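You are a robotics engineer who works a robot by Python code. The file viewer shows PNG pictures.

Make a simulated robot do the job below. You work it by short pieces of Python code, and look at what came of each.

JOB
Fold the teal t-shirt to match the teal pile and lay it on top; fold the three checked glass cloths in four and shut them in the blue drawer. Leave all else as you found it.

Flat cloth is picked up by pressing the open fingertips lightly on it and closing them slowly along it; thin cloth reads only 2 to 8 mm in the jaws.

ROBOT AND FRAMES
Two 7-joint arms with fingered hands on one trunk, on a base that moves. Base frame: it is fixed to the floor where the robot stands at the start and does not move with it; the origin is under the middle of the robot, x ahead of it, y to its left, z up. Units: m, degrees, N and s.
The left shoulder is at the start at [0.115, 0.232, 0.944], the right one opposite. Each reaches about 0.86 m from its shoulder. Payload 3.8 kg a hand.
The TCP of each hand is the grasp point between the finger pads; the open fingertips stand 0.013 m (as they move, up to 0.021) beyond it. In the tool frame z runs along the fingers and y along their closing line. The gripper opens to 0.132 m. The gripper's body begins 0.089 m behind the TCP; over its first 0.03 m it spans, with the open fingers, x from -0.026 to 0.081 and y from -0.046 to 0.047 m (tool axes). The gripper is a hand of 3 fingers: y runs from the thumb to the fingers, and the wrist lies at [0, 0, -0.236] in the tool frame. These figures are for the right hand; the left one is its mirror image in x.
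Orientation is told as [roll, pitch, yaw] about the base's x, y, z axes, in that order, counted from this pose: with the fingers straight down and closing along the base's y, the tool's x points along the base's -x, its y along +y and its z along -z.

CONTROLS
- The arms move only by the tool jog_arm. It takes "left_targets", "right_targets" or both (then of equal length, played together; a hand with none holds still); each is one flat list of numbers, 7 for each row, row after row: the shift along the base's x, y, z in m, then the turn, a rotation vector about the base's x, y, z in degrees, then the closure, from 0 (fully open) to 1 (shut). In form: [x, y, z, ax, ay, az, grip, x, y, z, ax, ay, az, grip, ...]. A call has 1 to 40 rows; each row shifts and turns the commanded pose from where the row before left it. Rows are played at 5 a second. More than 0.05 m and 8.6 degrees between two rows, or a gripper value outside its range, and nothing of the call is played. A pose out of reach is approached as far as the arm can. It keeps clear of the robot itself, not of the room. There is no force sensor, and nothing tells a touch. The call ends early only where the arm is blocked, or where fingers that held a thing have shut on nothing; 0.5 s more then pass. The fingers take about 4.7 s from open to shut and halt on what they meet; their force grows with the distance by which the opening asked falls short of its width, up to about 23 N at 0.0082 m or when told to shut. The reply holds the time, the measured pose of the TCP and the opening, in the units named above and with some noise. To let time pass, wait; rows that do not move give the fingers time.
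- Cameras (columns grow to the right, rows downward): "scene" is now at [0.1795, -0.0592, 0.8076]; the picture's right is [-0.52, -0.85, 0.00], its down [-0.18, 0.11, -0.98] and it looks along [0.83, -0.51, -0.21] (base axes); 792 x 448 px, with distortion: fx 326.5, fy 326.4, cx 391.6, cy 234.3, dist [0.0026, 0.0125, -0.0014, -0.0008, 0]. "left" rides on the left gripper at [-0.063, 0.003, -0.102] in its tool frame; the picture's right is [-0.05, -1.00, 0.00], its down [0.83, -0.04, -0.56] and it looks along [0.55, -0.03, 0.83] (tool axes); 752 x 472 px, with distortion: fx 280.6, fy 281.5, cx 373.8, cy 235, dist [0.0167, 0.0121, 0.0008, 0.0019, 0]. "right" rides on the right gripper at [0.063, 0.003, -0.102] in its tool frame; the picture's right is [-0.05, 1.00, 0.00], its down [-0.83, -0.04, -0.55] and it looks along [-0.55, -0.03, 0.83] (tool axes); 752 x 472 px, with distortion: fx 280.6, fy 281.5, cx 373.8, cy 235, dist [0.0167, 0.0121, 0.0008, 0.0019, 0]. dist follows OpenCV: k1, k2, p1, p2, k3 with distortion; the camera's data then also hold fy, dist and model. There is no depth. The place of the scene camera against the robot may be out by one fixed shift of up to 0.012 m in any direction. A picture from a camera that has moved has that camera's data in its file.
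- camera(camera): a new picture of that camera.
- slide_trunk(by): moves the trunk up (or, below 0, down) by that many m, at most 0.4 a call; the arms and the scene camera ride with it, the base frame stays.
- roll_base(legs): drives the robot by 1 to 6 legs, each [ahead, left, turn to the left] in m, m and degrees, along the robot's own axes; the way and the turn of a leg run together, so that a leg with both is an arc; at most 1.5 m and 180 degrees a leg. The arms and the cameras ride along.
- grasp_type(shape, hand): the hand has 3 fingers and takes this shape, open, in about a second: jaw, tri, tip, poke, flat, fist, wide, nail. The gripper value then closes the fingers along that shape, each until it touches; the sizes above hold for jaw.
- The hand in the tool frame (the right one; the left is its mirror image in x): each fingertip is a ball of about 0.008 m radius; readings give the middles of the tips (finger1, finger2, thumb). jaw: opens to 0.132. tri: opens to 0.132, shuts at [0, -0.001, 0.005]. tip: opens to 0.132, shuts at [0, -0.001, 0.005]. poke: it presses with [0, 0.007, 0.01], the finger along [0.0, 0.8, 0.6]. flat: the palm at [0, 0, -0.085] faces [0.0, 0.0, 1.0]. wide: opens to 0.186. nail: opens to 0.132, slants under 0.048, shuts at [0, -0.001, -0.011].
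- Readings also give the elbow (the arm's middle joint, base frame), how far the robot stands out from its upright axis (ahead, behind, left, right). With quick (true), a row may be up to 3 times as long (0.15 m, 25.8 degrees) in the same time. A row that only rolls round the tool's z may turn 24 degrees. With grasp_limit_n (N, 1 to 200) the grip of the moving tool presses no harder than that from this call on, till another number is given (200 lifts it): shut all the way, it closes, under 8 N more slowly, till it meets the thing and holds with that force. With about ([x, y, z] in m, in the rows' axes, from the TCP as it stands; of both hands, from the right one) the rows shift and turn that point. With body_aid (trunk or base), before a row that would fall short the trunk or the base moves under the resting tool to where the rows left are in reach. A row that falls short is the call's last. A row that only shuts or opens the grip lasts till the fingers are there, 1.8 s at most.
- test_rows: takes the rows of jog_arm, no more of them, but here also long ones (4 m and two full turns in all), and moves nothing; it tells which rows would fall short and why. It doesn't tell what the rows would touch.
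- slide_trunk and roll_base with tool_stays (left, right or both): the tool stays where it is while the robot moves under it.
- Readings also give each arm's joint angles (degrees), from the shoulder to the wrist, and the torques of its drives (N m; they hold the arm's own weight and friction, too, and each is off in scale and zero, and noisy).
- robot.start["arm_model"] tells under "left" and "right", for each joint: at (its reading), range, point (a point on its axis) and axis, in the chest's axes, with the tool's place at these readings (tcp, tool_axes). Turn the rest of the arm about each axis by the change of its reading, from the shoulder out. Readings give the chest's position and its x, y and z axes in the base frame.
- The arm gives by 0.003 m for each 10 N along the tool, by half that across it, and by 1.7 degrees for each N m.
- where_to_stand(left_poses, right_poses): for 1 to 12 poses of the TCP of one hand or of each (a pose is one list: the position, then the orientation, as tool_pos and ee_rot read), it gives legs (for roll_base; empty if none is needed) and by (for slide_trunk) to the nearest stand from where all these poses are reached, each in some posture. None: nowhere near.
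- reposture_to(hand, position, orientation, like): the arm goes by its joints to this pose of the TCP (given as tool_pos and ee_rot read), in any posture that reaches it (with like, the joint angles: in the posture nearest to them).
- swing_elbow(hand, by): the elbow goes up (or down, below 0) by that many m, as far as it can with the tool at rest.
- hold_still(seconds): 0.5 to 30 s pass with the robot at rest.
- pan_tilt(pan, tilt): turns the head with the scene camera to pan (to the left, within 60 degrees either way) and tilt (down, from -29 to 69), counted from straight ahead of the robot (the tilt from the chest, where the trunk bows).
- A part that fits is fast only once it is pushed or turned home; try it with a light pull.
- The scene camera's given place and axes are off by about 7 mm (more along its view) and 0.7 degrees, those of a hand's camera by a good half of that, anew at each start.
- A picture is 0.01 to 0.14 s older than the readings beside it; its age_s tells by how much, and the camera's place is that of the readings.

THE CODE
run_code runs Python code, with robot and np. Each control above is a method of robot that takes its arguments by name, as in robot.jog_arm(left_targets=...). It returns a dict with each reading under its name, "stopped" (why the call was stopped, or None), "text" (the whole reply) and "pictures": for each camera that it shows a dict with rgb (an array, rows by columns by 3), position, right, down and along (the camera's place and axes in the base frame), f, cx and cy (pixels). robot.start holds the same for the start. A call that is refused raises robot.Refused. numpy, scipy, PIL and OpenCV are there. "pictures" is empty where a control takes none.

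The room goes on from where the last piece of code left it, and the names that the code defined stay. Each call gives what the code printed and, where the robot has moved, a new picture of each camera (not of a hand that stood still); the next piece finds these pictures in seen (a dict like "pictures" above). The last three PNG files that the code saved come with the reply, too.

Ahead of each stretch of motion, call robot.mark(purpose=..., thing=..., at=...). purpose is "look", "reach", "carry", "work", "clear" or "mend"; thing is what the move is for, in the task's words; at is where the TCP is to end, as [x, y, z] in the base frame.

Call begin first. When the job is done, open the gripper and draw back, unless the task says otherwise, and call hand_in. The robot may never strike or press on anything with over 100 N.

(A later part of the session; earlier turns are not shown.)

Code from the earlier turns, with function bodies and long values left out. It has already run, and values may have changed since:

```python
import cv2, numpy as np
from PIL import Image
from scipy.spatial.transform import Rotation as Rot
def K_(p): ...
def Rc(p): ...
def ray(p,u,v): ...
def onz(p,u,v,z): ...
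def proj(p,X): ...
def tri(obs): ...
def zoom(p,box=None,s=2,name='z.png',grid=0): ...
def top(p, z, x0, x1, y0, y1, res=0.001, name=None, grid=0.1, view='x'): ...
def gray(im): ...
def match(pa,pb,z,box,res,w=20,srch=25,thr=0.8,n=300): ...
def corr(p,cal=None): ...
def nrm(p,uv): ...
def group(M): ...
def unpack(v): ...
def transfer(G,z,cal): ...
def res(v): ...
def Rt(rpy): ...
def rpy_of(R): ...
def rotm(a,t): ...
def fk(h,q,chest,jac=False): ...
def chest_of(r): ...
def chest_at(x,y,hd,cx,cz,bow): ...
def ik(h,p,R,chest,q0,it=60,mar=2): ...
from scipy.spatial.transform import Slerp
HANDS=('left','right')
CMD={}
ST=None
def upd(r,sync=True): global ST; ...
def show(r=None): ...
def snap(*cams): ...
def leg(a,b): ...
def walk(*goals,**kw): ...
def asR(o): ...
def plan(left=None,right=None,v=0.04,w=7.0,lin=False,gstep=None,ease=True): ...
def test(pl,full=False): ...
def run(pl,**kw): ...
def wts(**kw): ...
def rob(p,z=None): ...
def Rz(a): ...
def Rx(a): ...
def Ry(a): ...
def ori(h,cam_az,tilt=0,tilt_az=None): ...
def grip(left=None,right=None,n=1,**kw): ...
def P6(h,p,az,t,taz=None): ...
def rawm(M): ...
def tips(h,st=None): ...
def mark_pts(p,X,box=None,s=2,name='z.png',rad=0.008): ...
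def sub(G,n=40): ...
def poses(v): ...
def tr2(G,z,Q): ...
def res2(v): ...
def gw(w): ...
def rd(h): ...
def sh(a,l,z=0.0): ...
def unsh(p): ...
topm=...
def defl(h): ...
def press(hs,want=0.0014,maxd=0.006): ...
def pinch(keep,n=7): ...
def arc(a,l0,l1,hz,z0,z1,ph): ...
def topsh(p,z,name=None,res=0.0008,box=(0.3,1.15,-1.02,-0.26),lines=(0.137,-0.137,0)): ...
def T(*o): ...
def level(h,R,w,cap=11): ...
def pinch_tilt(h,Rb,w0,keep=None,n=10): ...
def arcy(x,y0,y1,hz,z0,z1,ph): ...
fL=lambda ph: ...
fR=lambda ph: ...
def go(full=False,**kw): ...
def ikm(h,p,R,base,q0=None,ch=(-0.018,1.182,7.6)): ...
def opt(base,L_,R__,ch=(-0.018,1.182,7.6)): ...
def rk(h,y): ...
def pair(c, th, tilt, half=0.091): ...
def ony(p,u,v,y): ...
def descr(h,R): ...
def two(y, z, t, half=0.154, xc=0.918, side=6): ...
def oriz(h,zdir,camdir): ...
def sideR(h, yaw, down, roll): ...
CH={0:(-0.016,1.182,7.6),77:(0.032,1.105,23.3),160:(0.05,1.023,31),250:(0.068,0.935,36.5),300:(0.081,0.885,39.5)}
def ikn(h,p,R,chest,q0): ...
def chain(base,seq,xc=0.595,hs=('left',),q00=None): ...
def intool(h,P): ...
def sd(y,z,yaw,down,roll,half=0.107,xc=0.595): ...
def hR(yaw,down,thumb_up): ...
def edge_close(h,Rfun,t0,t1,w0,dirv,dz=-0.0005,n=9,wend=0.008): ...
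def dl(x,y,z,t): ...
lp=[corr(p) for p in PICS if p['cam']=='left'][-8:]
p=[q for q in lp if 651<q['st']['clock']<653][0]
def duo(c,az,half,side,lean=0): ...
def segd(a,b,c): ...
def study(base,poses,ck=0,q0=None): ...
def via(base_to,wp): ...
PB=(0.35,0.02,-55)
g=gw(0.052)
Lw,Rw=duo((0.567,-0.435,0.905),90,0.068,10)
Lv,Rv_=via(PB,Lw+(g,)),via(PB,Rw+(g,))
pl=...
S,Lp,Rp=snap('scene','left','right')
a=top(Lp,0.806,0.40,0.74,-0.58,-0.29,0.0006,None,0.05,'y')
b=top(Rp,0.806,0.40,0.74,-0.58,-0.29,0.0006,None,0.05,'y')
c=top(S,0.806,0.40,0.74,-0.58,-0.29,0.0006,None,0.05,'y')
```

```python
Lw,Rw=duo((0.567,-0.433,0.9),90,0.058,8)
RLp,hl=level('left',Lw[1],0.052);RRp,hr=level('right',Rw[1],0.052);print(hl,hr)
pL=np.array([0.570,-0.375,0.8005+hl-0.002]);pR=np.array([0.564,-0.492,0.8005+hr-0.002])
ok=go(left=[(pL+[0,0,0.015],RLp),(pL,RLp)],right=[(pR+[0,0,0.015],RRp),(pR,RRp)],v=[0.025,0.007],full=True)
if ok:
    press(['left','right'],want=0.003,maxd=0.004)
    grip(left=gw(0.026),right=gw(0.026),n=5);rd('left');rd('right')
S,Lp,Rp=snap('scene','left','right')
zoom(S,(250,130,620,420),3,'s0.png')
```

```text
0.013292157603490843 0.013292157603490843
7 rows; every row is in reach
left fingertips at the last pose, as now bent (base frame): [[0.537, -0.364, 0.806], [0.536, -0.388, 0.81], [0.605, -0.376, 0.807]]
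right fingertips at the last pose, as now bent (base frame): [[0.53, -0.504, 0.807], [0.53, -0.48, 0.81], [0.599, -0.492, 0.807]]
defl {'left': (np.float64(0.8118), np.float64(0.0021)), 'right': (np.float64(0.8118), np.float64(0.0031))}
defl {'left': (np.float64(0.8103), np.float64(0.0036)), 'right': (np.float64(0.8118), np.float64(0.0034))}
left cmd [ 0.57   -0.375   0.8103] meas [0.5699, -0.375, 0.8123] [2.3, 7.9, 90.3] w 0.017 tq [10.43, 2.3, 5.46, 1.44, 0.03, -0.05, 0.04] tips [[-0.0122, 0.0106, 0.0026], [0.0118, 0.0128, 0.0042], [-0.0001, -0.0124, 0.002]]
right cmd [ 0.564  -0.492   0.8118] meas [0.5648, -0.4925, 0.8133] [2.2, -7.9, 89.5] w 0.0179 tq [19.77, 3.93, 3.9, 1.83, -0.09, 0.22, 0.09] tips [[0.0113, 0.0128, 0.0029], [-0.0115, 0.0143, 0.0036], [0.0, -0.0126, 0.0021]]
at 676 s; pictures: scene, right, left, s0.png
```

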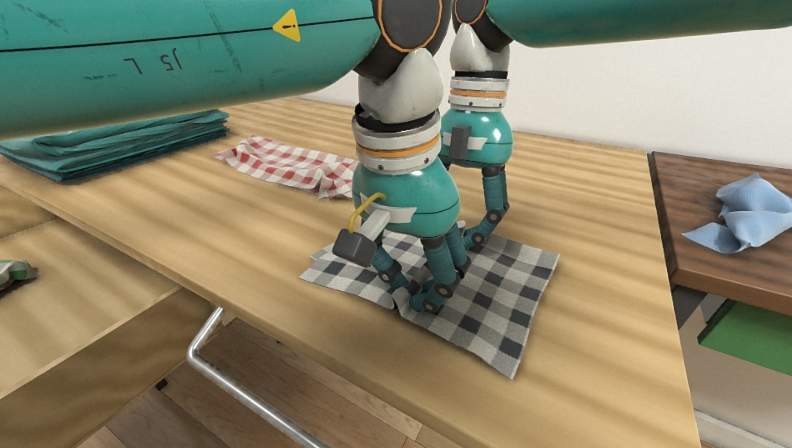

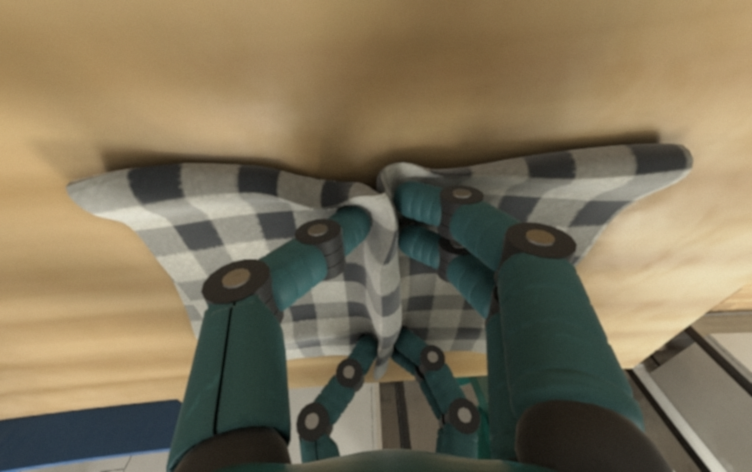

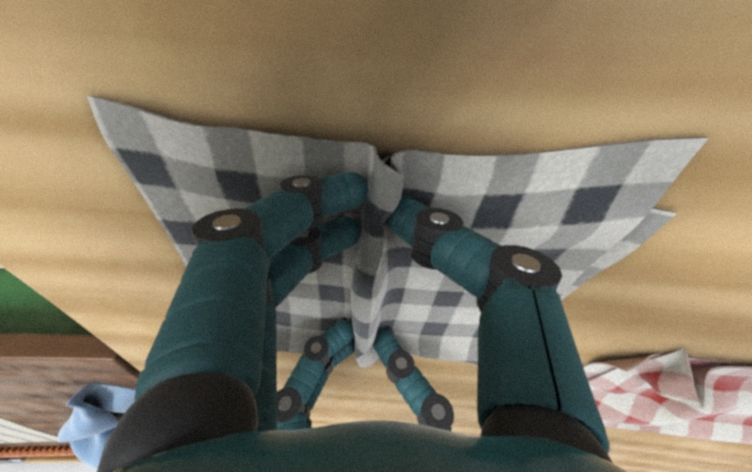

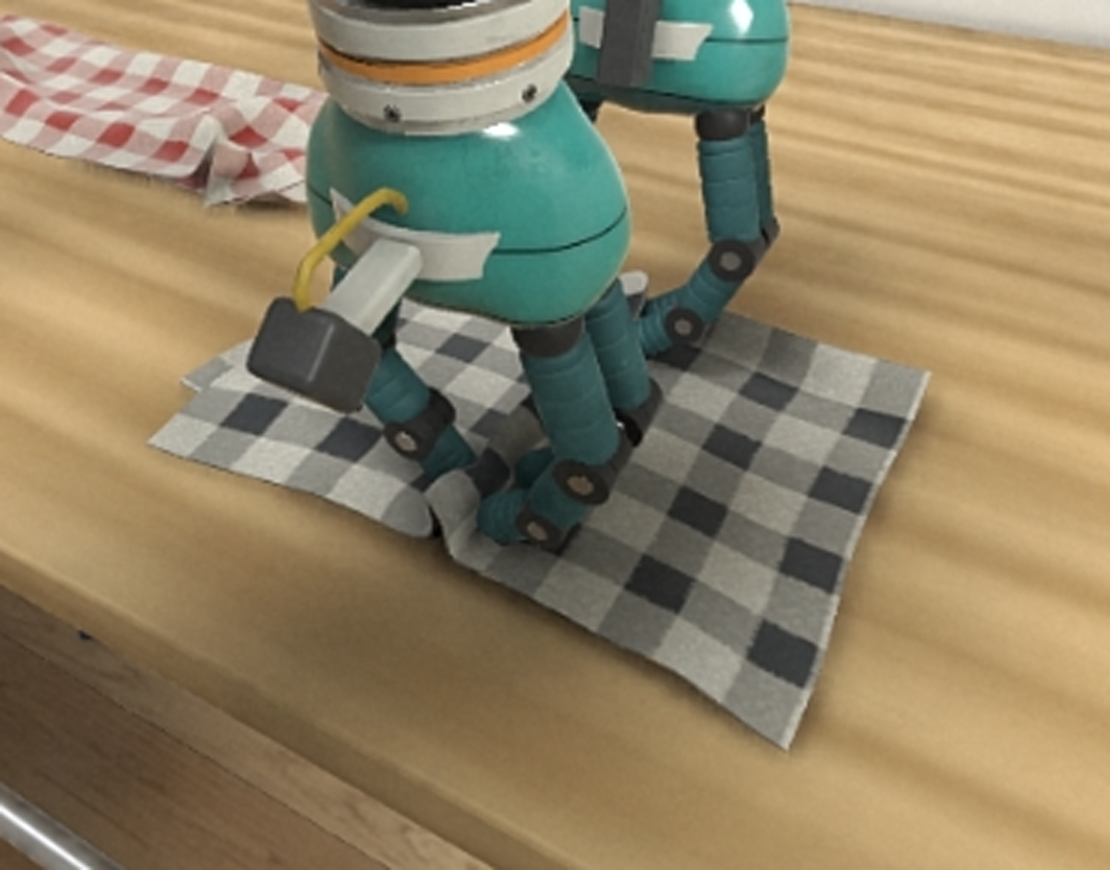

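```python
grip(left=1.0,right=1.0,n=3);grip(left=1.0,right=1.0,n=2);rd('left');rd('right')
robot.mark(purpose='work',thing='grey checked glass cloth',at=[0.57,-0.375,0.955])
a,b=CMD['left'][0].copy(),CMD['right'][0].copy()
ok=go(left=[(a+[0,0,0.02],),(a+[0,0.001,0.145],)],right=[(b+[0,0,0.019],),(b+[0,-0.001,0.1435],)],v=[0.007,0.02],full=True)
rd('left');rd('right')
S,Lp,Rp=snap('scene','left','right')
```

```text
left cmd [ 0.57   -0.375   0.8103] meas [0.5694, -0.3751, 0.8127] [2.4, 7.9, 90.3] w 0.009 tq [9.37, 2.31, 4.63, 1.21, 0.01, 0.15, -0.02] tips [[-0.0125, 0.0093, 0.003], [0.0116, 0.0087, 0.0029], [-0.0009, -0.0073, 0.0009]]
right cmd [ 0.564  -0.492   0.8118] meas [0.5645, -0.4918, 0.8132] [2.3, -7.9, 89.5] w 0.012 tq [19.59, 4.5, 3.5, 1.34, -0.25, -0.07, 0.11] tips [[0.0124, 0.0083, 0.003], [-0.0125, 0.0093, 0.0031], [0.0002, -0.0079, 0.0009]]
11 rows; every row is in reach
left fingertips at the last pose, as now bent (base frame): [[0.561, -0.363, 0.951], [0.561, -0.387, 0.954], [0.577, -0.375, 0.954]]
right fingertips at the last pose, as now bent (base frame): [[0.555, -0.505, 0.951], [0.555, -0.481, 0.954], [0.572, -0.493, 0.954]]
left cmd [ 0.57   -0.374   0.9553] meas [0.5698, -0.3748, 0.9553] [2.3, 7.9, 90.3] w 0.0078 tq [12.01, 3.7, 6.8, 1.68, 0.4, 0.18, -0.06] tips [[-0.0118, 0.008, 0.0041], [0.012, 0.0086, 0.0027], [-0.0001, -0.0071, 0.0018]]
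right cmd [ 0.564  -0.493   0.9553] meas [0.564, -0.4932, 0.9562] [2.4, -7.8, 89.5] w 0.0111 tq [21.49, 5.45, 4.66, 0.88, -0.45, 0.0, 0.06] tips [[0.0124, 0.0083, 0.003], [-0.0112, 0.0109, 0.0031], [0.0002, -0.0079, 0.0009]]
at 681 s; pictures: scene, right, left
```

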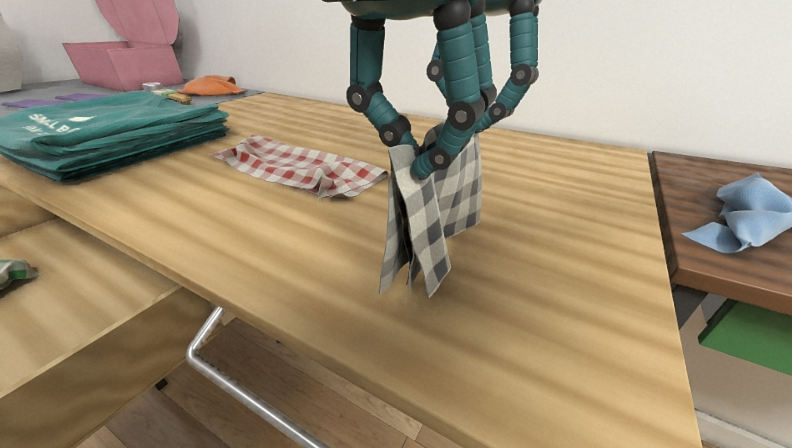

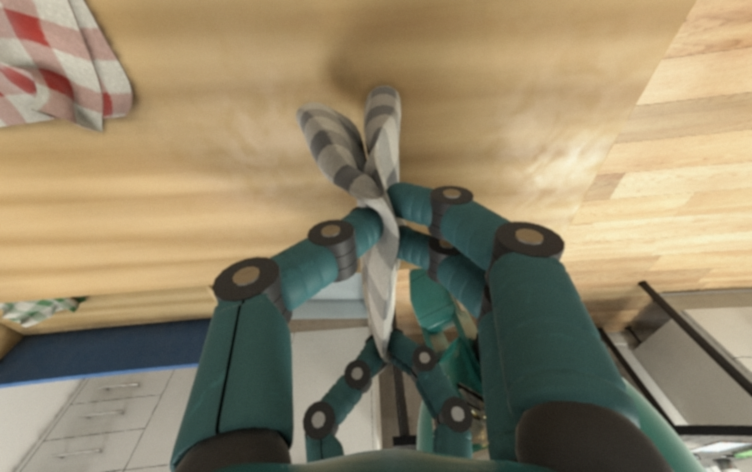

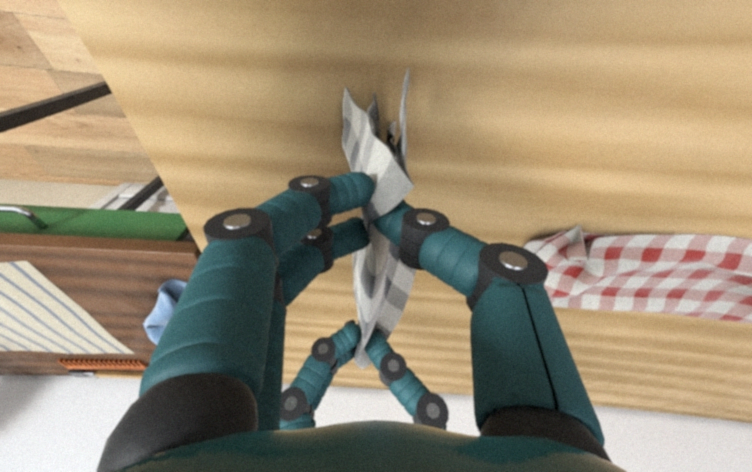

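```python
DB=(0.62,0.14,-45)
GRIP0={h:(CMD[h][0].copy(),CMD[h][1].copy()) for h in HANDS};C0=(GRIP0['left'][0]+GRIP0['right'][0])/2
def rigid(c,yaw,lean=0,lean_az=-90):
    Q=Rz(lean_az)@Ry(-lean)@Rz(-lean_az)@Rz(yaw)
    return tuple((np.array(c)+Q@(GRIP0[h][0]-C0),Q@GRIP0[h][1]) for h in('left','right'))
robot.mark(purpose='carry',thing='grey checked glass cloth',at=[1.065,-0.132,0.688])
tgt=[via(DB,w) for w in rigid((1.005,-0.21,0.95),-90,8)]
cT=(tgt[0][0]+tgt[1][0])/2;print(cT)
W=[rigid(C0+(cT-C0)*f,-100*f,8*f,-100) for f in (0.25,0.5,0.75)]+[tgt]
ok=go(left=[w[0] for w in W],right=[w[1] for w in W],w=6,full=True)
if ok:
    walk(DB)
    upd(robot.pan_tilt(pan=0,tilt=42))
show()
S,Lp,Rp=snap('scene','left','right')
```

```text
[ 0.6676 -0.3925  0.95  ]
18 rows; every row is in reach
left fingertips at the last pose, as now bent (base frame): [[0.738, -0.401, 0.944], [0.715, -0.397, 0.948], [0.724, -0.414, 0.949]]
right fingertips at the last pose, as now bent (base frame): [[0.6, -0.369, 0.944], [0.623, -0.372, 0.947], [0.608, -0.388, 0.949]]
left [1.067, -0.2106, 0.9501] [-5.8, 8.0, -0.5] w 0.0073 q [84.0, 31.4, -55.8, 63.2, -96.6, 92.2, 1.0] elb [1.073, 0.109, 1.149]
right [0.9476, -0.2053, 0.9492] [-5.8, -7.9, 1.1] w 0.01 q [80.3, 31.0, -57.5, 95.2, -110.9, 97.9, 119.1] elb [0.65, -0.3099, 1.126]
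t 689.6 base [0.6221, 0.141, -45.1] out [0.63, 0.28, 0.37, 0.36] chest [0.6109, 0.1515, 1.1809] bow 8.0 trunk [-0.478, 0.003]
at 690 s; pictures: scene, right, left
```

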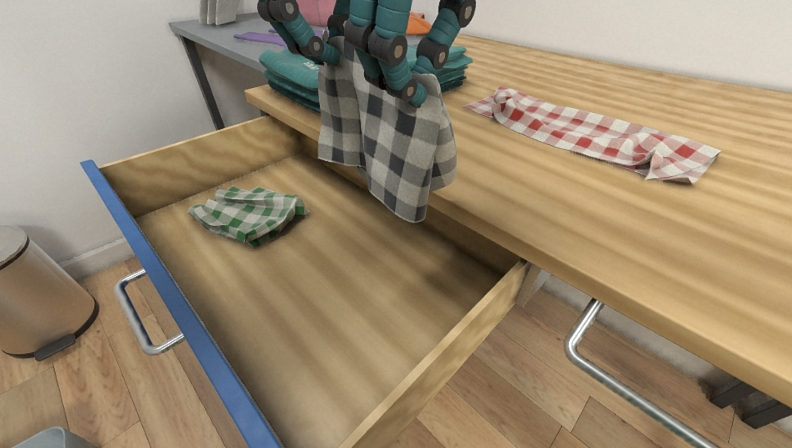

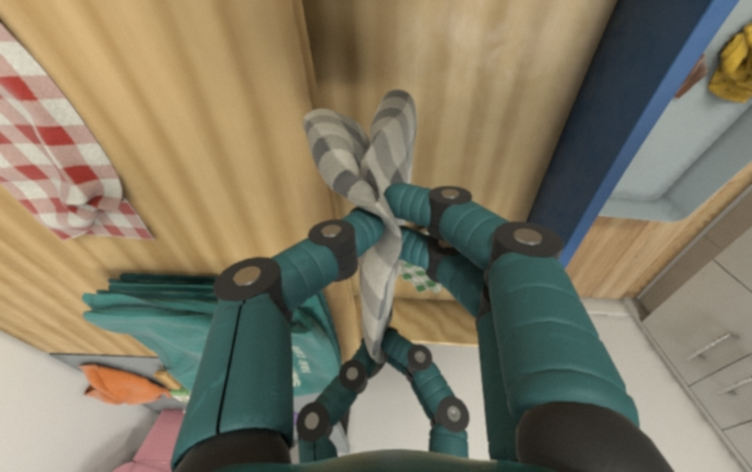

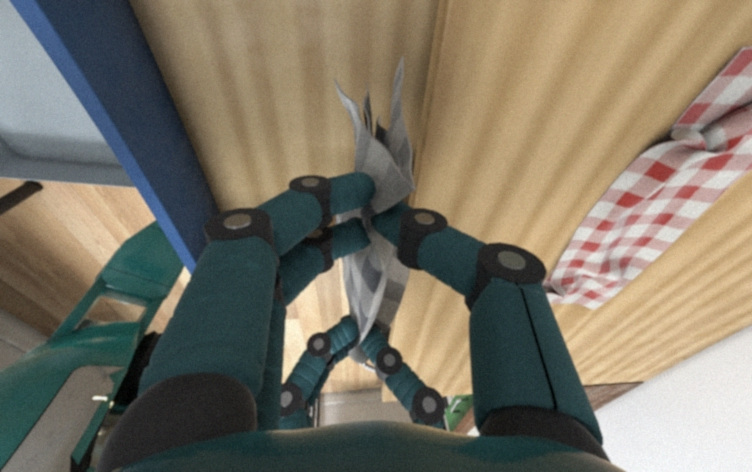

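```python
a=top(S,0.765,0.76,1.44,-0.36,0.08,0.001,None,0.05,'y');b=top(Rp,0.775,0.76,1.44,-0.36,0.08,0.001,None,0.05,'y')
Image.fromarray(np.hstack([a,b])).save('t.png')
print('panel inner top',onz(Rp,712,5,0.775),onz(Rp,560,250,0.775),onz(Lp,30,0,0.775),onz(Lp,200,265,0.775))
print('table edge',onz(Rp,300,0,0.801),onz(Rp,345,300,0.801),onz(Lp,440,0,0.801),onz(Lp,410,250,0.801))
```

```text
panel inner top [0.8963 0.0056 0.775 ] [1.1299 0.0032 0.775 ] [1.1181 0.0048 0.775 ] [ 0.8518 -0.0041  0.775 ]
table edge [ 0.8739 -0.2699  0.801 ] [ 1.2237 -0.2797  0.801 ] [ 1.1372 -0.2698  0.801 ] [ 0.8915 -0.2827  0.801 ]
at 690 s; pictures: t.png
```

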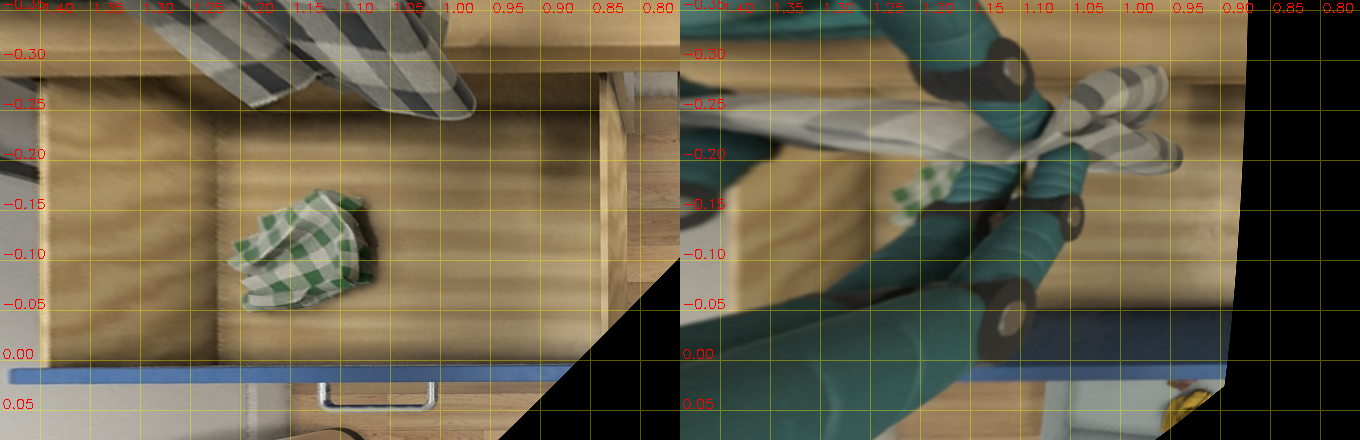

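```python
xc=1.015
W=[rigid((xc,y,z),-89,t) for y,z,t in [(-0.214,0.85,22),(-0.218,0.795,30),(-0.203,0.774,32),(-0.17,0.748,32),(-0.142,0.714,31),(-0.131,0.689,30)]]
ok=go(left=[w[0] for w in W],right=[w[1] for w in W],v=[0.03,0.02,0.01,0.012,0.012,0.01],full=True)
rd('left');rd('right')
S,Lp,Rp=snap('scene','left','right')
```

```text
20 rows; every row is in reach
left fingertips at the last pose, as now bent (base frame): [[1.085, -0.129, 0.681], [1.061, -0.128, 0.685], [1.074, -0.141, 0.692]]
right fingertips at the last pose, as now bent (base frame): [[0.944, -0.125, 0.68], [0.967, -0.122, 0.683], [0.956, -0.138, 0.691]]
left cmd [ 1.0745 -0.1327  0.69  ] meas [1.074, -0.1332, 0.6902] [-28.1, 7.3, -3.1] w 0.0072 tq [10.38, 6.35, 6.22, 2.03, 0.04, -0.52, 0.05] tips [[-0.0118, 0.008, 0.0041], [0.012, 0.0086, 0.0027], [-0.0002, -0.0061, 0.0006]]
right cmd [ 0.9555 -0.1293  0.688 ] meas [0.9559, -0.1296, 0.6884] [-28.1, -6.8, 4.5] w 0.0097 tq [15.46, 0.52, 3.76, 3.36, -0.29, 0.51, 0.12] tips [[0.0117, 0.0081, 0.0022], [-0.012, 0.0086, 0.0025], [0.0002, -0.0079, 0.0009]]
at 695 s; pictures: scene, right, left
```

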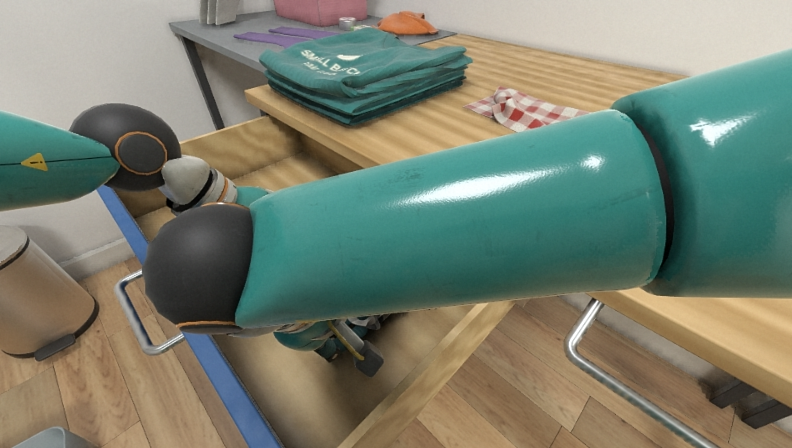

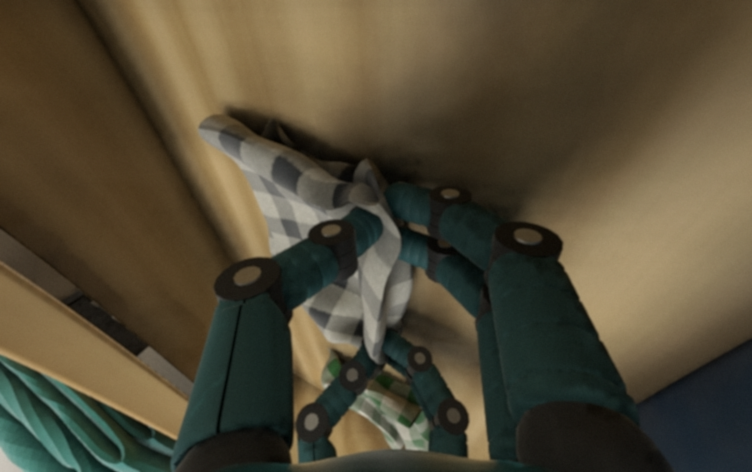

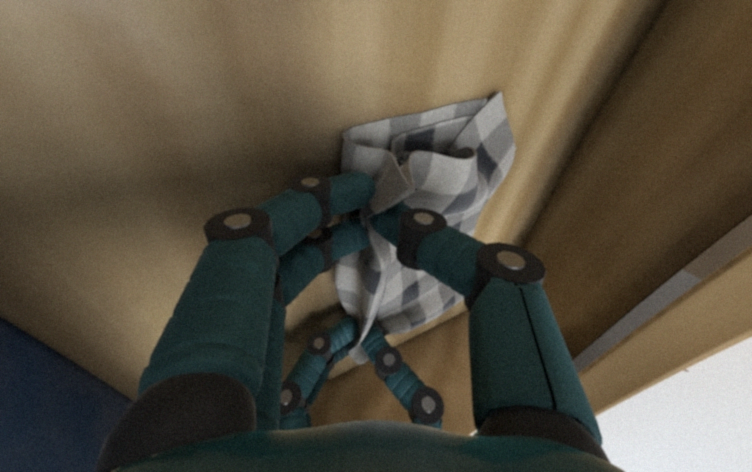

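```python
W=[rigid((xc,-0.111,0.686),-89,27)]
ok=go(left=[w[0] for w in W],right=[w[1] for w in W],v=0.008)
Lp,Rp=snap('left','right');Image.fromarray(np.hstack([Lp['rgb'],Rp['rgb']])).save('l0.png')
robot.mark(purpose='clear',thing='grey checked glass cloth',at=[1.08,-0.15,0.88])
g=gw(0.028)
W=[rigid((xc,y,z),-89,t) for y,z,t in [(-0.115,0.690,27),(-0.092,0.696,19),(-0.095,0.75,12),(-0.16,0.90,4)]]
ok=go(left=[w[0]+(g,) for w in W],right=[w[1]+(g,) for w in W],v=[0.005,0.009,0.02,0.035],gstep=0.05,full=True)
S,Lp,Rp=snap('scene','left','right')
a=top(Lp,0.672,0.82,1.2,-0.32,-0.02,0.0006,None,0.05,'y');b=top(Rp,0.672,0.82,1.2,-0.32,-0.02,0.0006,None,0.05,'y')
Image.fromarray(np.hstack([a,b])).save('t.png')
zoom(S,(230,170,530,370),4,'s0.png')
```

```text
16 rows; every row is in reach
left fingertips at the last pose, as now bent (base frame): [[1.085, -0.155, 0.894], [1.061, -0.155, 0.899], [1.074, -0.169, 0.899]]
right fingertips at the last pose, as now bent (base frame): [[0.944, -0.151, 0.895], [0.967, -0.15, 0.898], [0.956, -0.167, 0.899]]
at 700 s; pictures: scene, right, left, l0.png, t.png, s0.png
```

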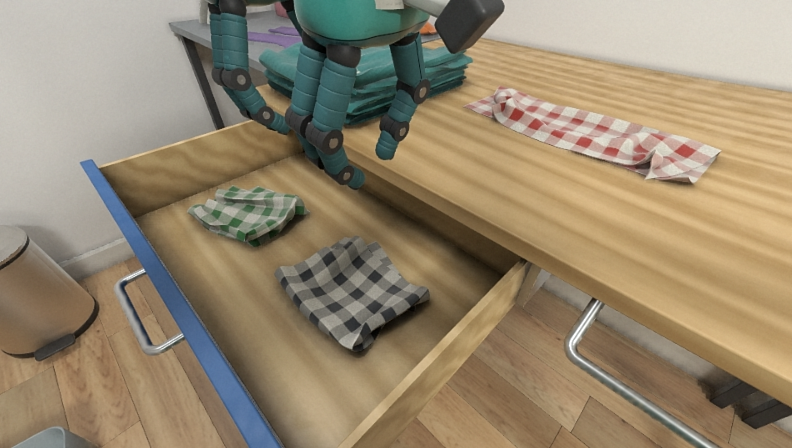

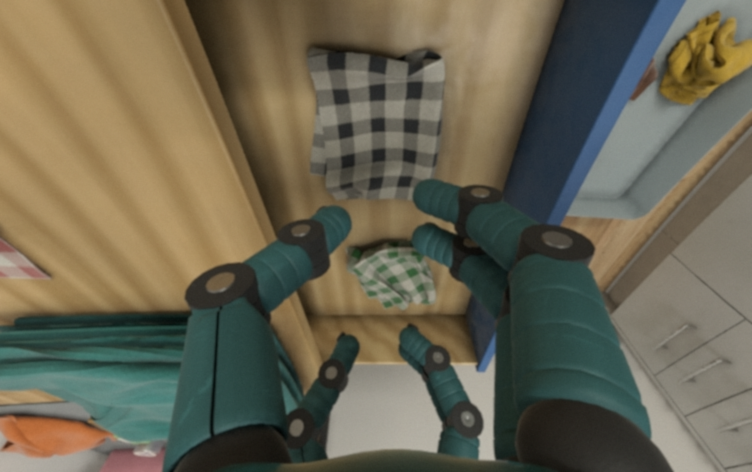

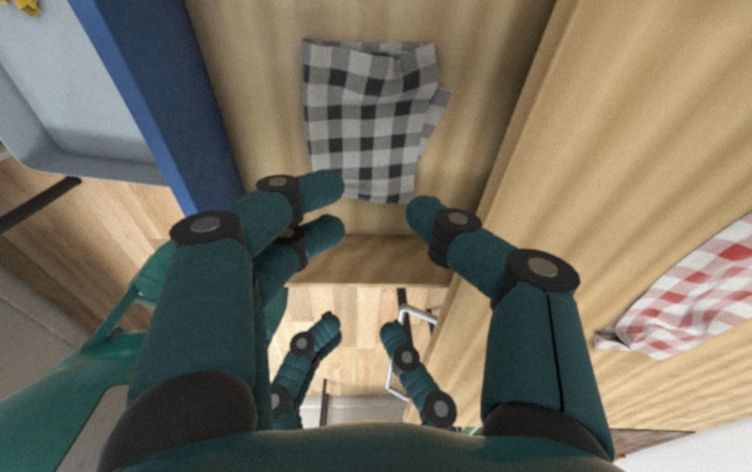

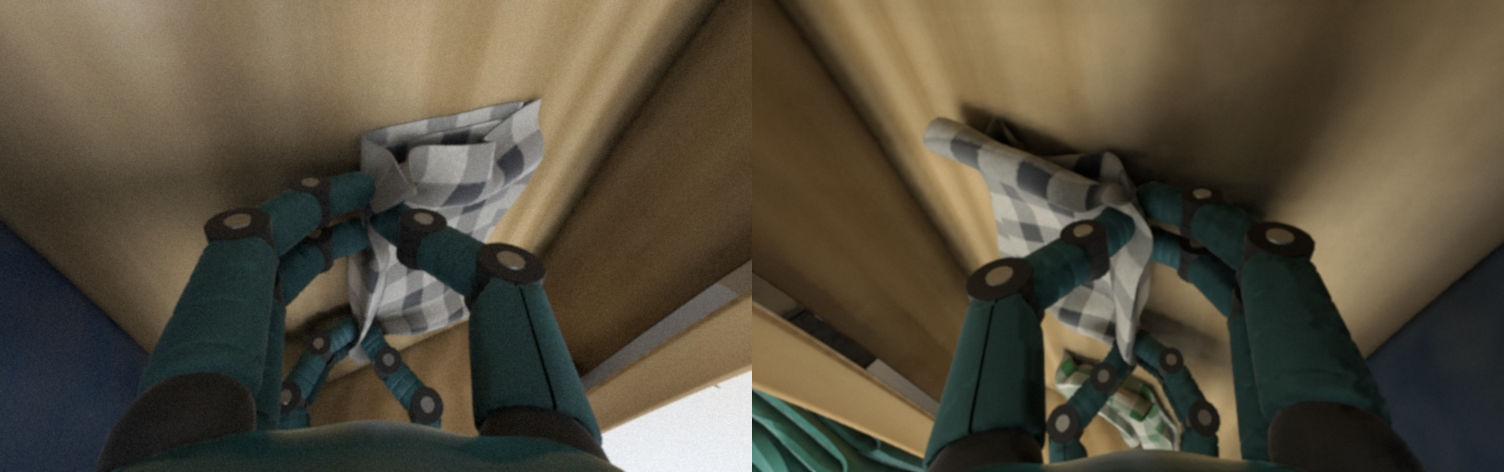

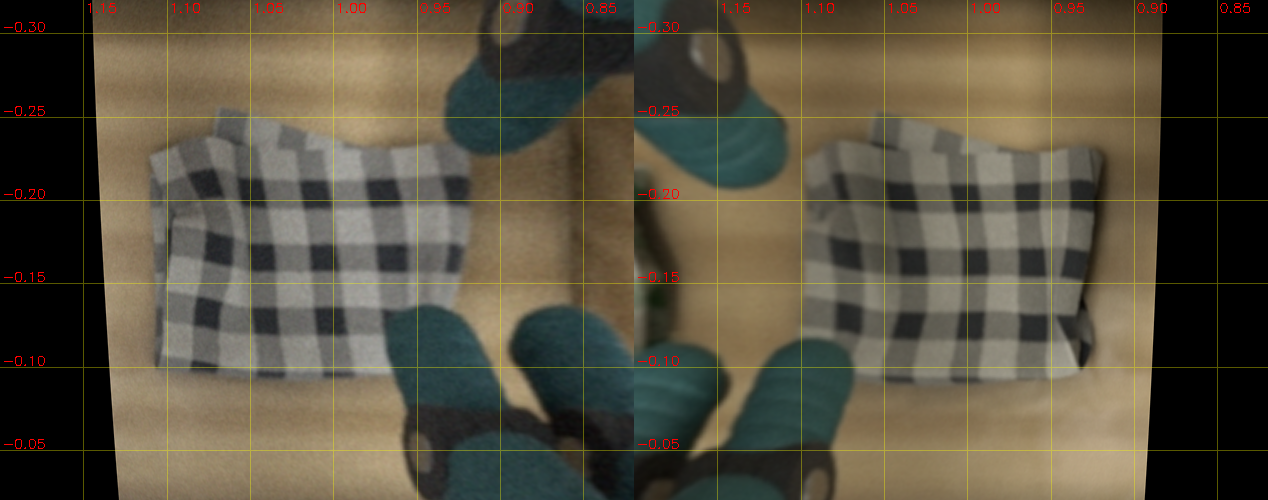

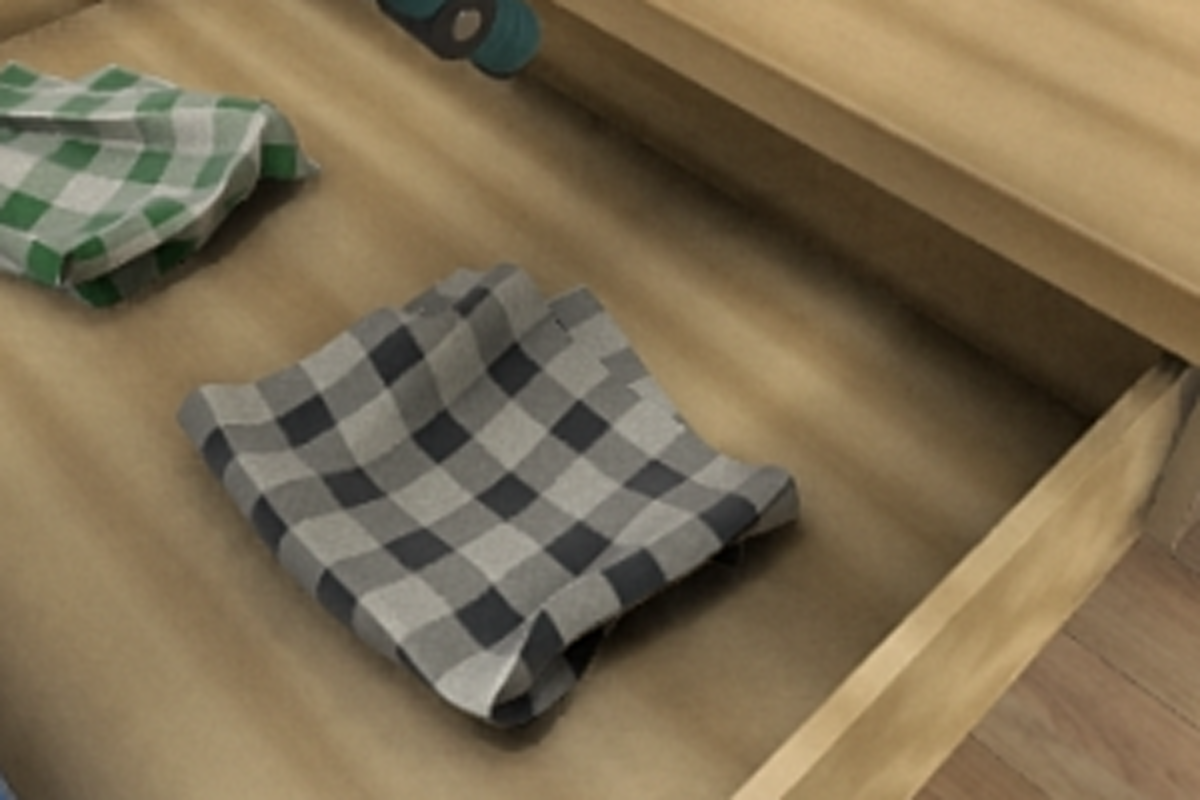

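```python
top(S,0.675,1.12,1.42,-0.28,-0.02,0.0004,'t.png',0.02,'y')
zoom(S,(175,170,325,260),7,'s0.png',10)
CH[70]=(0.029,1.112,22.3)
base=ST['robot x, y, heading'];q0={h:ST[h+'_joint angles'] for h in HANDS}
for ck in (0,70):
    print(ck);study(base,[('start',duo((1.115,-0.225,0.82),0,0.0425,18,28)),('end',duo((1.115,-0.10,0.69),0,0.0425,18,22))],ck,q0)
    q=np.array(q0['left'])
    for nm,p,R in [('slide',(0.985,-0.165,0.678),ori('left',0)),('slide2',(0.913,-0.165,0.678),ori('left',0)),('pick',(1.2,-0.115,0.675),ori('left',100,15,280))]:
        q,e,m,pts=ikn('left',p,R,chest_at(*base,*CH[ck]),q)
        print('  ',nm,'e %.3f m %.0f'%(e,m),np.round(q).astype(int).tolist(),np.round(pts[3],2))
```

```text
0
   start | l e0.000 m29 [72, 27, -49, 31, -85, 69, -44] head 0.35 elb z 1.08 | r e0.000 m30 [84, 9, -84, 63, -134, 72, 122] head 0.25 elb z 1.10
   end | l e0.000 m41 [55, 35, -51, 43, -86, 64, -46] head 0.39 elb z 1.01 | r e0.000 m11 [75, -12, -93, 39, -134, 60, 127] head 0.15 elb z 1.04
   slide e 0.000 m 42 [66, 19, -76, 62, -115, 71, 13] [1.02 0.11 1.02]
   slide2 e 0.000 m 39 [65, 16, -78, 69, -119, 73, 24] [1.   0.1  1.01]
   pick e 0.000 m 46 [54, 31, -48, 48, -118, 59, 75] [1.06 0.19 1.  ]
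70
   start | l e0.000 m41 [79, 45, -42, 67, -90, 74, -21] head 0.43 elb z 1.00 | r e0.000 m30 [103, 21, -81, 83, -130, 85, 129] head 0.30 elb z 1.07
   end | l e0.000 m48 [60, 53, -43, 77, -91, 67, -26] head 0.45 elb z 0.96 | r e0.000 m26 [96, 3, -91, 70, -134, 76, 141] head 0.22 elb z 1.00
   slide e 0.000 m 35 [82, 34, -74, 88, -114, 80, 27] [1.09 0.11 0.98]
   slide2 e 0.000 m 34 [83, 28, -78, 92, -116, 81, 38] [1.07 0.08 0.97]
   pick e 0.000 m 42 [61, 47, -42, 80, -122, 71, 90] [1.11 0.23 0.94]
at 700 s; pictures: t.png, s0.png
```

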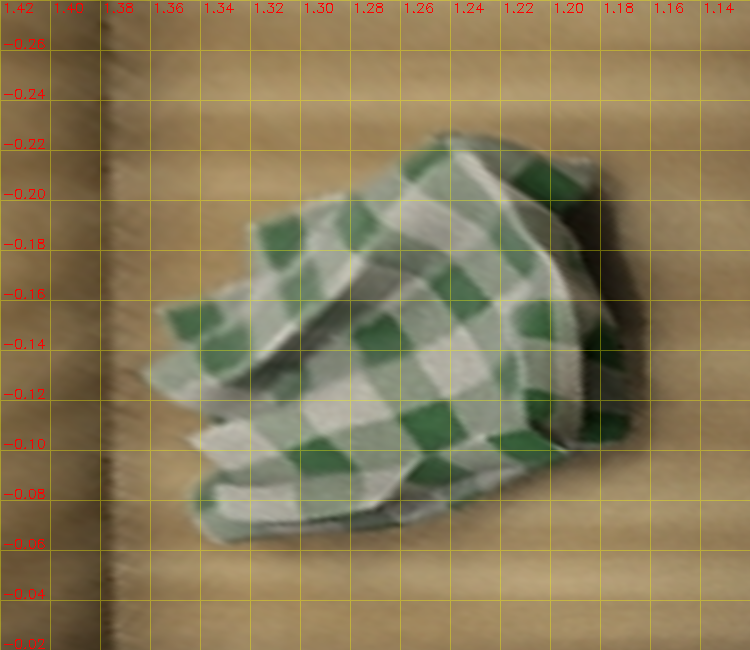

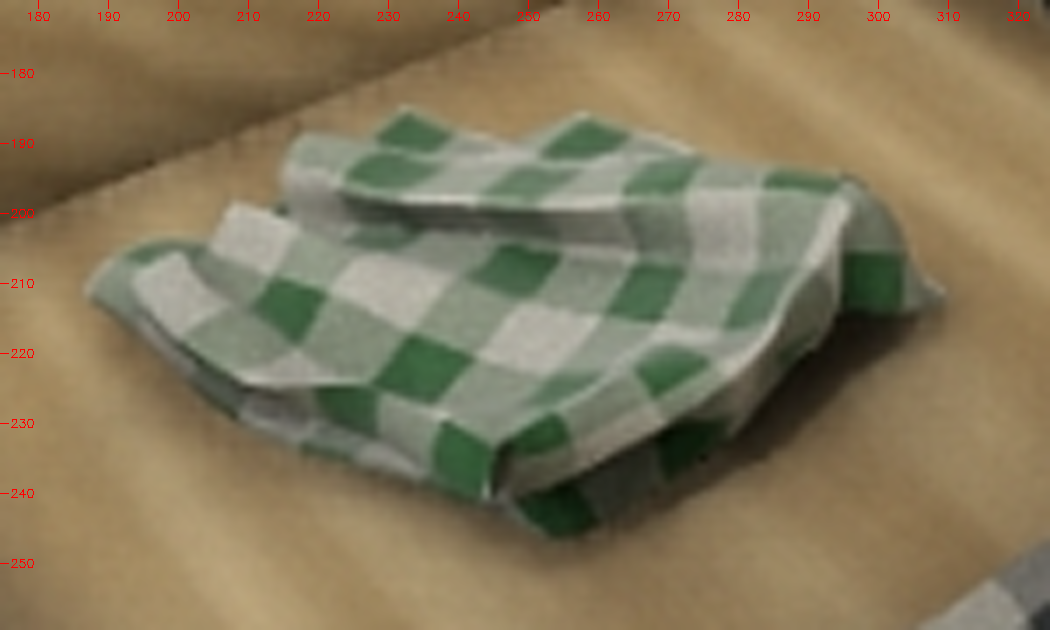

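```python
for b in [base,(0.65,0.14,-42),(0.64,0.12,-38)]:
  for ck in (70,):
    print(b,ck);study(b,[('air',duo((1.10,-0.16,0.93),0,0.0425,18,0)),('start',duo((1.195,-0.225,0.82),0,0.0425,18,28)),('end',duo((1.195,-0.10,0.69),0,0.0425,18,22))],ck,q0)
```

```text
[0.6221, 0.141, -45.1] 70
   air | l e0.000 m25 [112, 52, -84, 63, -62, 90, -10] head 0.46 elb z 1.16 | r e0.000 m30 [106, 29, -63, 89, -104, 85, 126] head 0.36 elb z 1.11
   start | l e0.000 m34 [96, 44, -74, 36, -58, 69, -46] head 0.43 elb z 1.07 | r e0.000 m30 [109, 7, -84, 53, -124, 75, 117] head 0.29 elb z 1.08
   end | l e0.000 m50 [80, 55, -76, 52, -59, 60, -49] head 0.46 elb z 1.02 | r e0.000 m7 [99, -16, -90, 29, -125, 63, 121] head 0.17 elb z 1.00
(0.65, 0.14, -42) 70
   air | l e0.000 m27 [115, 48, -87, 66, -59, 88, -7] head 0.44 elb z 1.17 | r e0.000 m30 [105, 37, -64, 100, -103, 85, 133] head 0.35 elb z 1.11
   start | l e0.000 m41 [97, 42, -77, 43, -57, 65, -41] head 0.43 elb z 1.07 | r e0.000 m35 [107, 17, -84, 70, -126, 80, 126] head 0.32 elb z 1.08
   end | l e0.000 m56 [83, 53, -81, 58, -59, 56, -44] head 0.46 elb z 1.03 | r e0.000 m21 [97, -2, -90, 54, -130, 71, 134] head 0.22 elb z 1.00
(0.64, 0.12, -38) 70
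   air | l e0.000 m25 [115, 44, -85, 63, -60, 90, -10] head 0.43 elb z 1.17 | r e0.000 m30 [105, 39, -65, 103, -103, 85, 137] head 0.34 elb z 1.12
   start | l e0.000 m33 [99, 36, -76, 35, -57, 69, -46] head 0.40 elb z 1.07 | r e0.000 m34 [107, 20, -85, 73, -125, 81, 130] head 0.32 elb z 1.08
   end | l e0.000 m50 [84, 48, -79, 52, -60, 60, -48] head 0.44 elb z 1.02 | r e0.000 m22 [97, -1, -90, 55, -130, 73, 137] head 0.23 elb z 1.00
at 700 s; pictures: none, as the robot has not moved
```

```python
robot.mark(purpose='mend',thing='green checked glass cloth',at=[1.20,-0.13,0.676])
DB2=(0.648,0.14,-42)
walk(DB2);upd(robot.slide_trunk(by=-0.07))
def egR(az,side,t): return Rz(az-90)@Ry(-t)@Rz(-(az-90))@ori('left',az,side,az+180)
g=gw(0.044)
Rw=duo((1.0,-0.17,0.95),0,0.07,18)[1]
ok=go(left=[((1.17,-0.14,0.82),egR(55,11,3),g),((1.203,-0.128,0.76),egR(100,14,6),g),((1.203,-0.128,0.715),egR(100,14,6),g)],right=[((0.92,-0.17,0.90),Rw[1],gw(0.04)),(Rw[0]+[-0.02,0,0],Rw[1],gw(0.04)),()],full=True)
show()
S,Lp=snap('scene','left')
topm(Lp,0.672,(1.12,1.40,-0.26,-0.04),0.0003,tips('left'),'t.png')
print(tips('left'),CMD['left'][0]+CMD['left'][1]@[-0.085,0,-0.12])
```

```text
16 rows; every row is in reach
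left fingertips at the last pose, as now bent (base frame): [[1.18, -0.121, 0.703], [1.184, -0.144, 0.709], [1.226, -0.124, 0.712]]
right fingertips at the last pose, as now bent (base frame): [[0.901, -0.148, 0.94], [0.923, -0.148, 0.947], [0.912, -0.193, 0.945]]
left [1.2026, -0.1279, 0.7134] [-6.1, 13.8, 98.3] w 0.0424 q [73.2, 48.3, -56.2, 86.5, -122.0, 73.1, 102.7] elb [1.153, 0.22, 0.9769]
right [0.91, -0.1702, 0.9484] [-0.2, -18.1, 0.0] w 0.0384 q [91.6, 51.5, -46.3, 131.6, -99.7, 98.7, 143.1] elb [0.6581, -0.3881, 1.074]
t 707.0 base [0.6471, 0.1415, -42.1] out [0.64, 0.28, 0.47, 0.46] chest [0.6693, 0.1194, 1.1088] bow 22.8 trunk [-0.408, 0.074]
[[ 1.1721 -0.1229  0.703 ]
 [ 1.175  -0.1456  0.7083]
 [ 1.2346 -0.1236  0.7126]] [ 1.1738 -0.0199  0.8103]
at 707 s; pictures: scene, right, left, t.png
```

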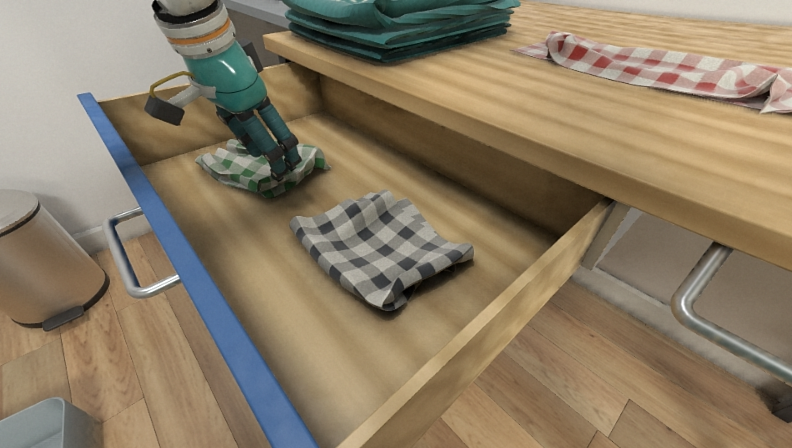

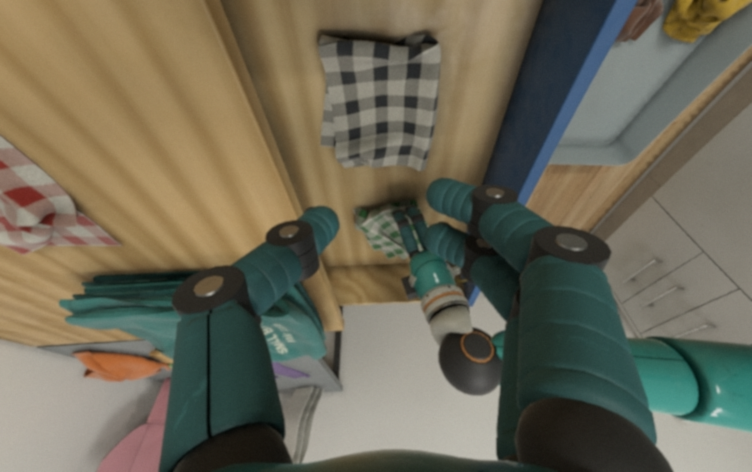

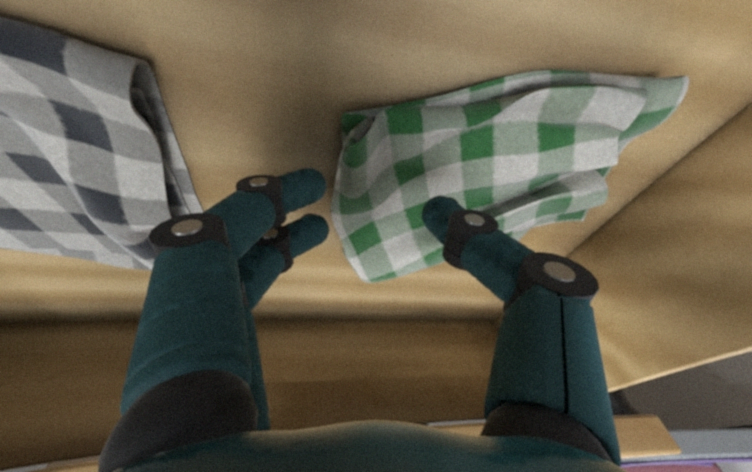

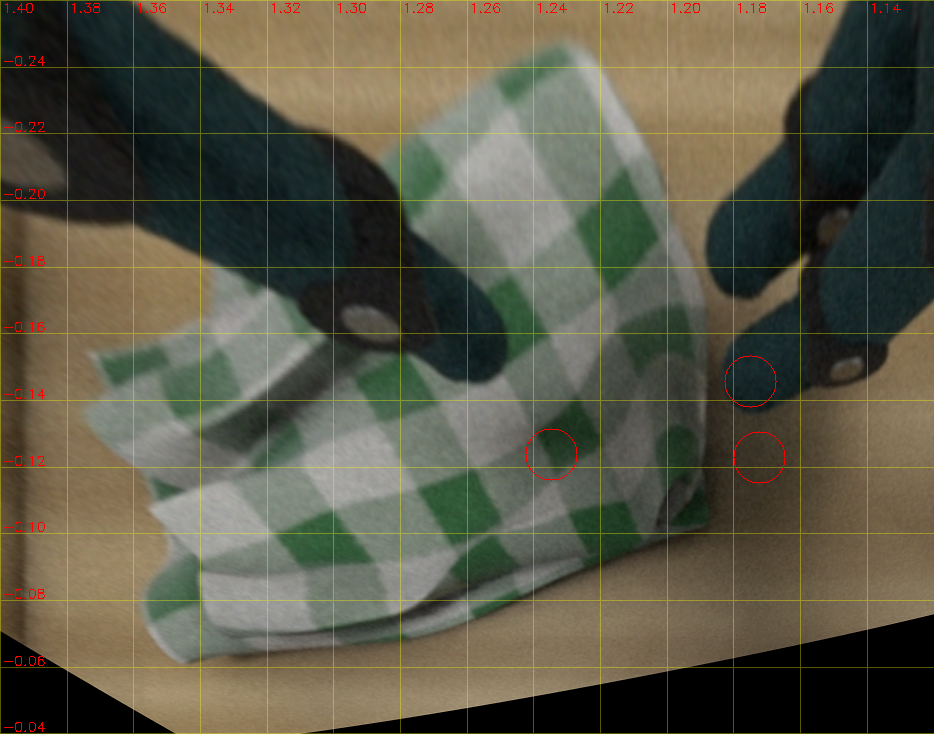

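```python
ok=go(left=[((1.202,-0.130,0.678),egR(100,14,2))],v=0.009)
press(['left'],want=0.002,maxd=0.006);print(tips('left'))
edge_close('left',lambda t:egR(100,14,t),2,6,0.044,[np.cos(np.radians(10)),np.sin(np.radians(10)),0],dz=-0.0005,wend=0.01)
S,Lp=snap('scene','left')
zoom(S,(170,100,370,230),5,'s0.png',20)
```

```text
defl {'left': (np.float64(0.678), np.float64(-0.0006))}
defl {'left': (np.float64(0.6755), np.float64(0.0014))}
defl {'left': (np.float64(0.6743), np.float64(0.0022))}
[[ 1.1699 -0.1252  0.6682]
 [ 1.1731 -0.1478  0.6736]
 [ 1.2329 -0.1257  0.6734]]
left cmd [ 1.2187 -0.127   0.6738] meas [1.2171, -0.1273, 0.6738] [-6.1, 14.2, 98.5] w 0.0092 tq [9.82, 7.34, 4.42, 0.4, -0.31, 0.09, 0.03] tips [[-0.0119, 0.0075, 0.004], [0.0116, 0.0077, 0.0033], [0.0, -0.0062, 0.0007]]
at 712 s; pictures: scene, left, s0.png
```

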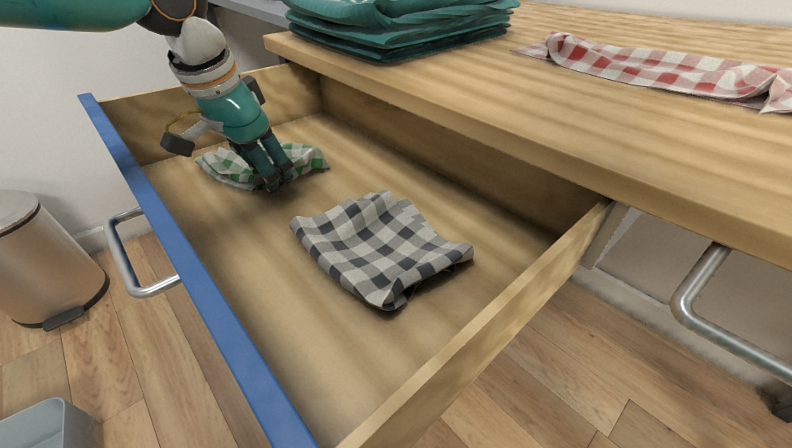

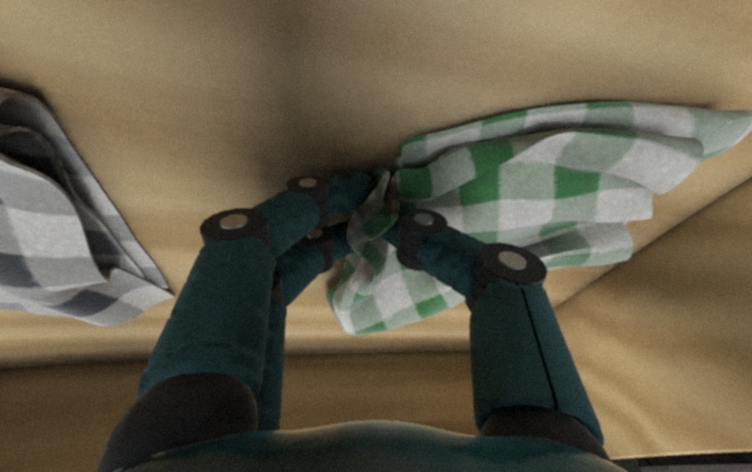

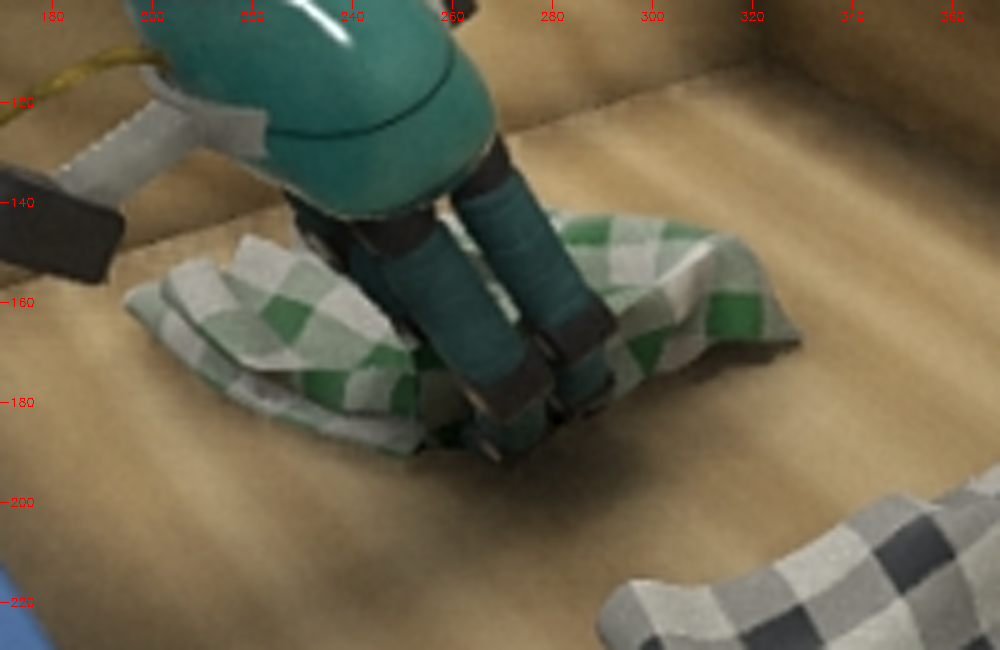

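```python
ok=go(left=[((1.225,-0.128,0.70),egR(100,14,5)),((1.245,-0.135,0.80),egR(95,15,2)),((1.21,-0.14,0.88),egR(50,17,0)),((1.14,-0.14,0.90),egR(0,18,0))],v=[0.008,0.02,0.025,0.025],full=True)
rd('left')
S,Lp,Rp=snap('scene','left','right')
```

```text
24 rows; every row is in reach
left fingertips at the last pose, as now bent (base frame): [[1.15, -0.13, 0.891], [1.128, -0.131, 0.899], [1.14, -0.145, 0.897]]
left cmd [ 1.14 -0.14  0.9 ] meas [1.1395, -0.1396, 0.8988] [-0.1, 18.0, -0.1] w 0.0049 tq [13.49, 5.46, 6.45, 1.12, 0.38, 0.09, 0.05] tips [[-0.0122, 0.0095, 0.0045], [0.0119, 0.0083, 0.0043], [-0.001, -0.0054, 0.0028]]
at 718 s; pictures: scene, left
```

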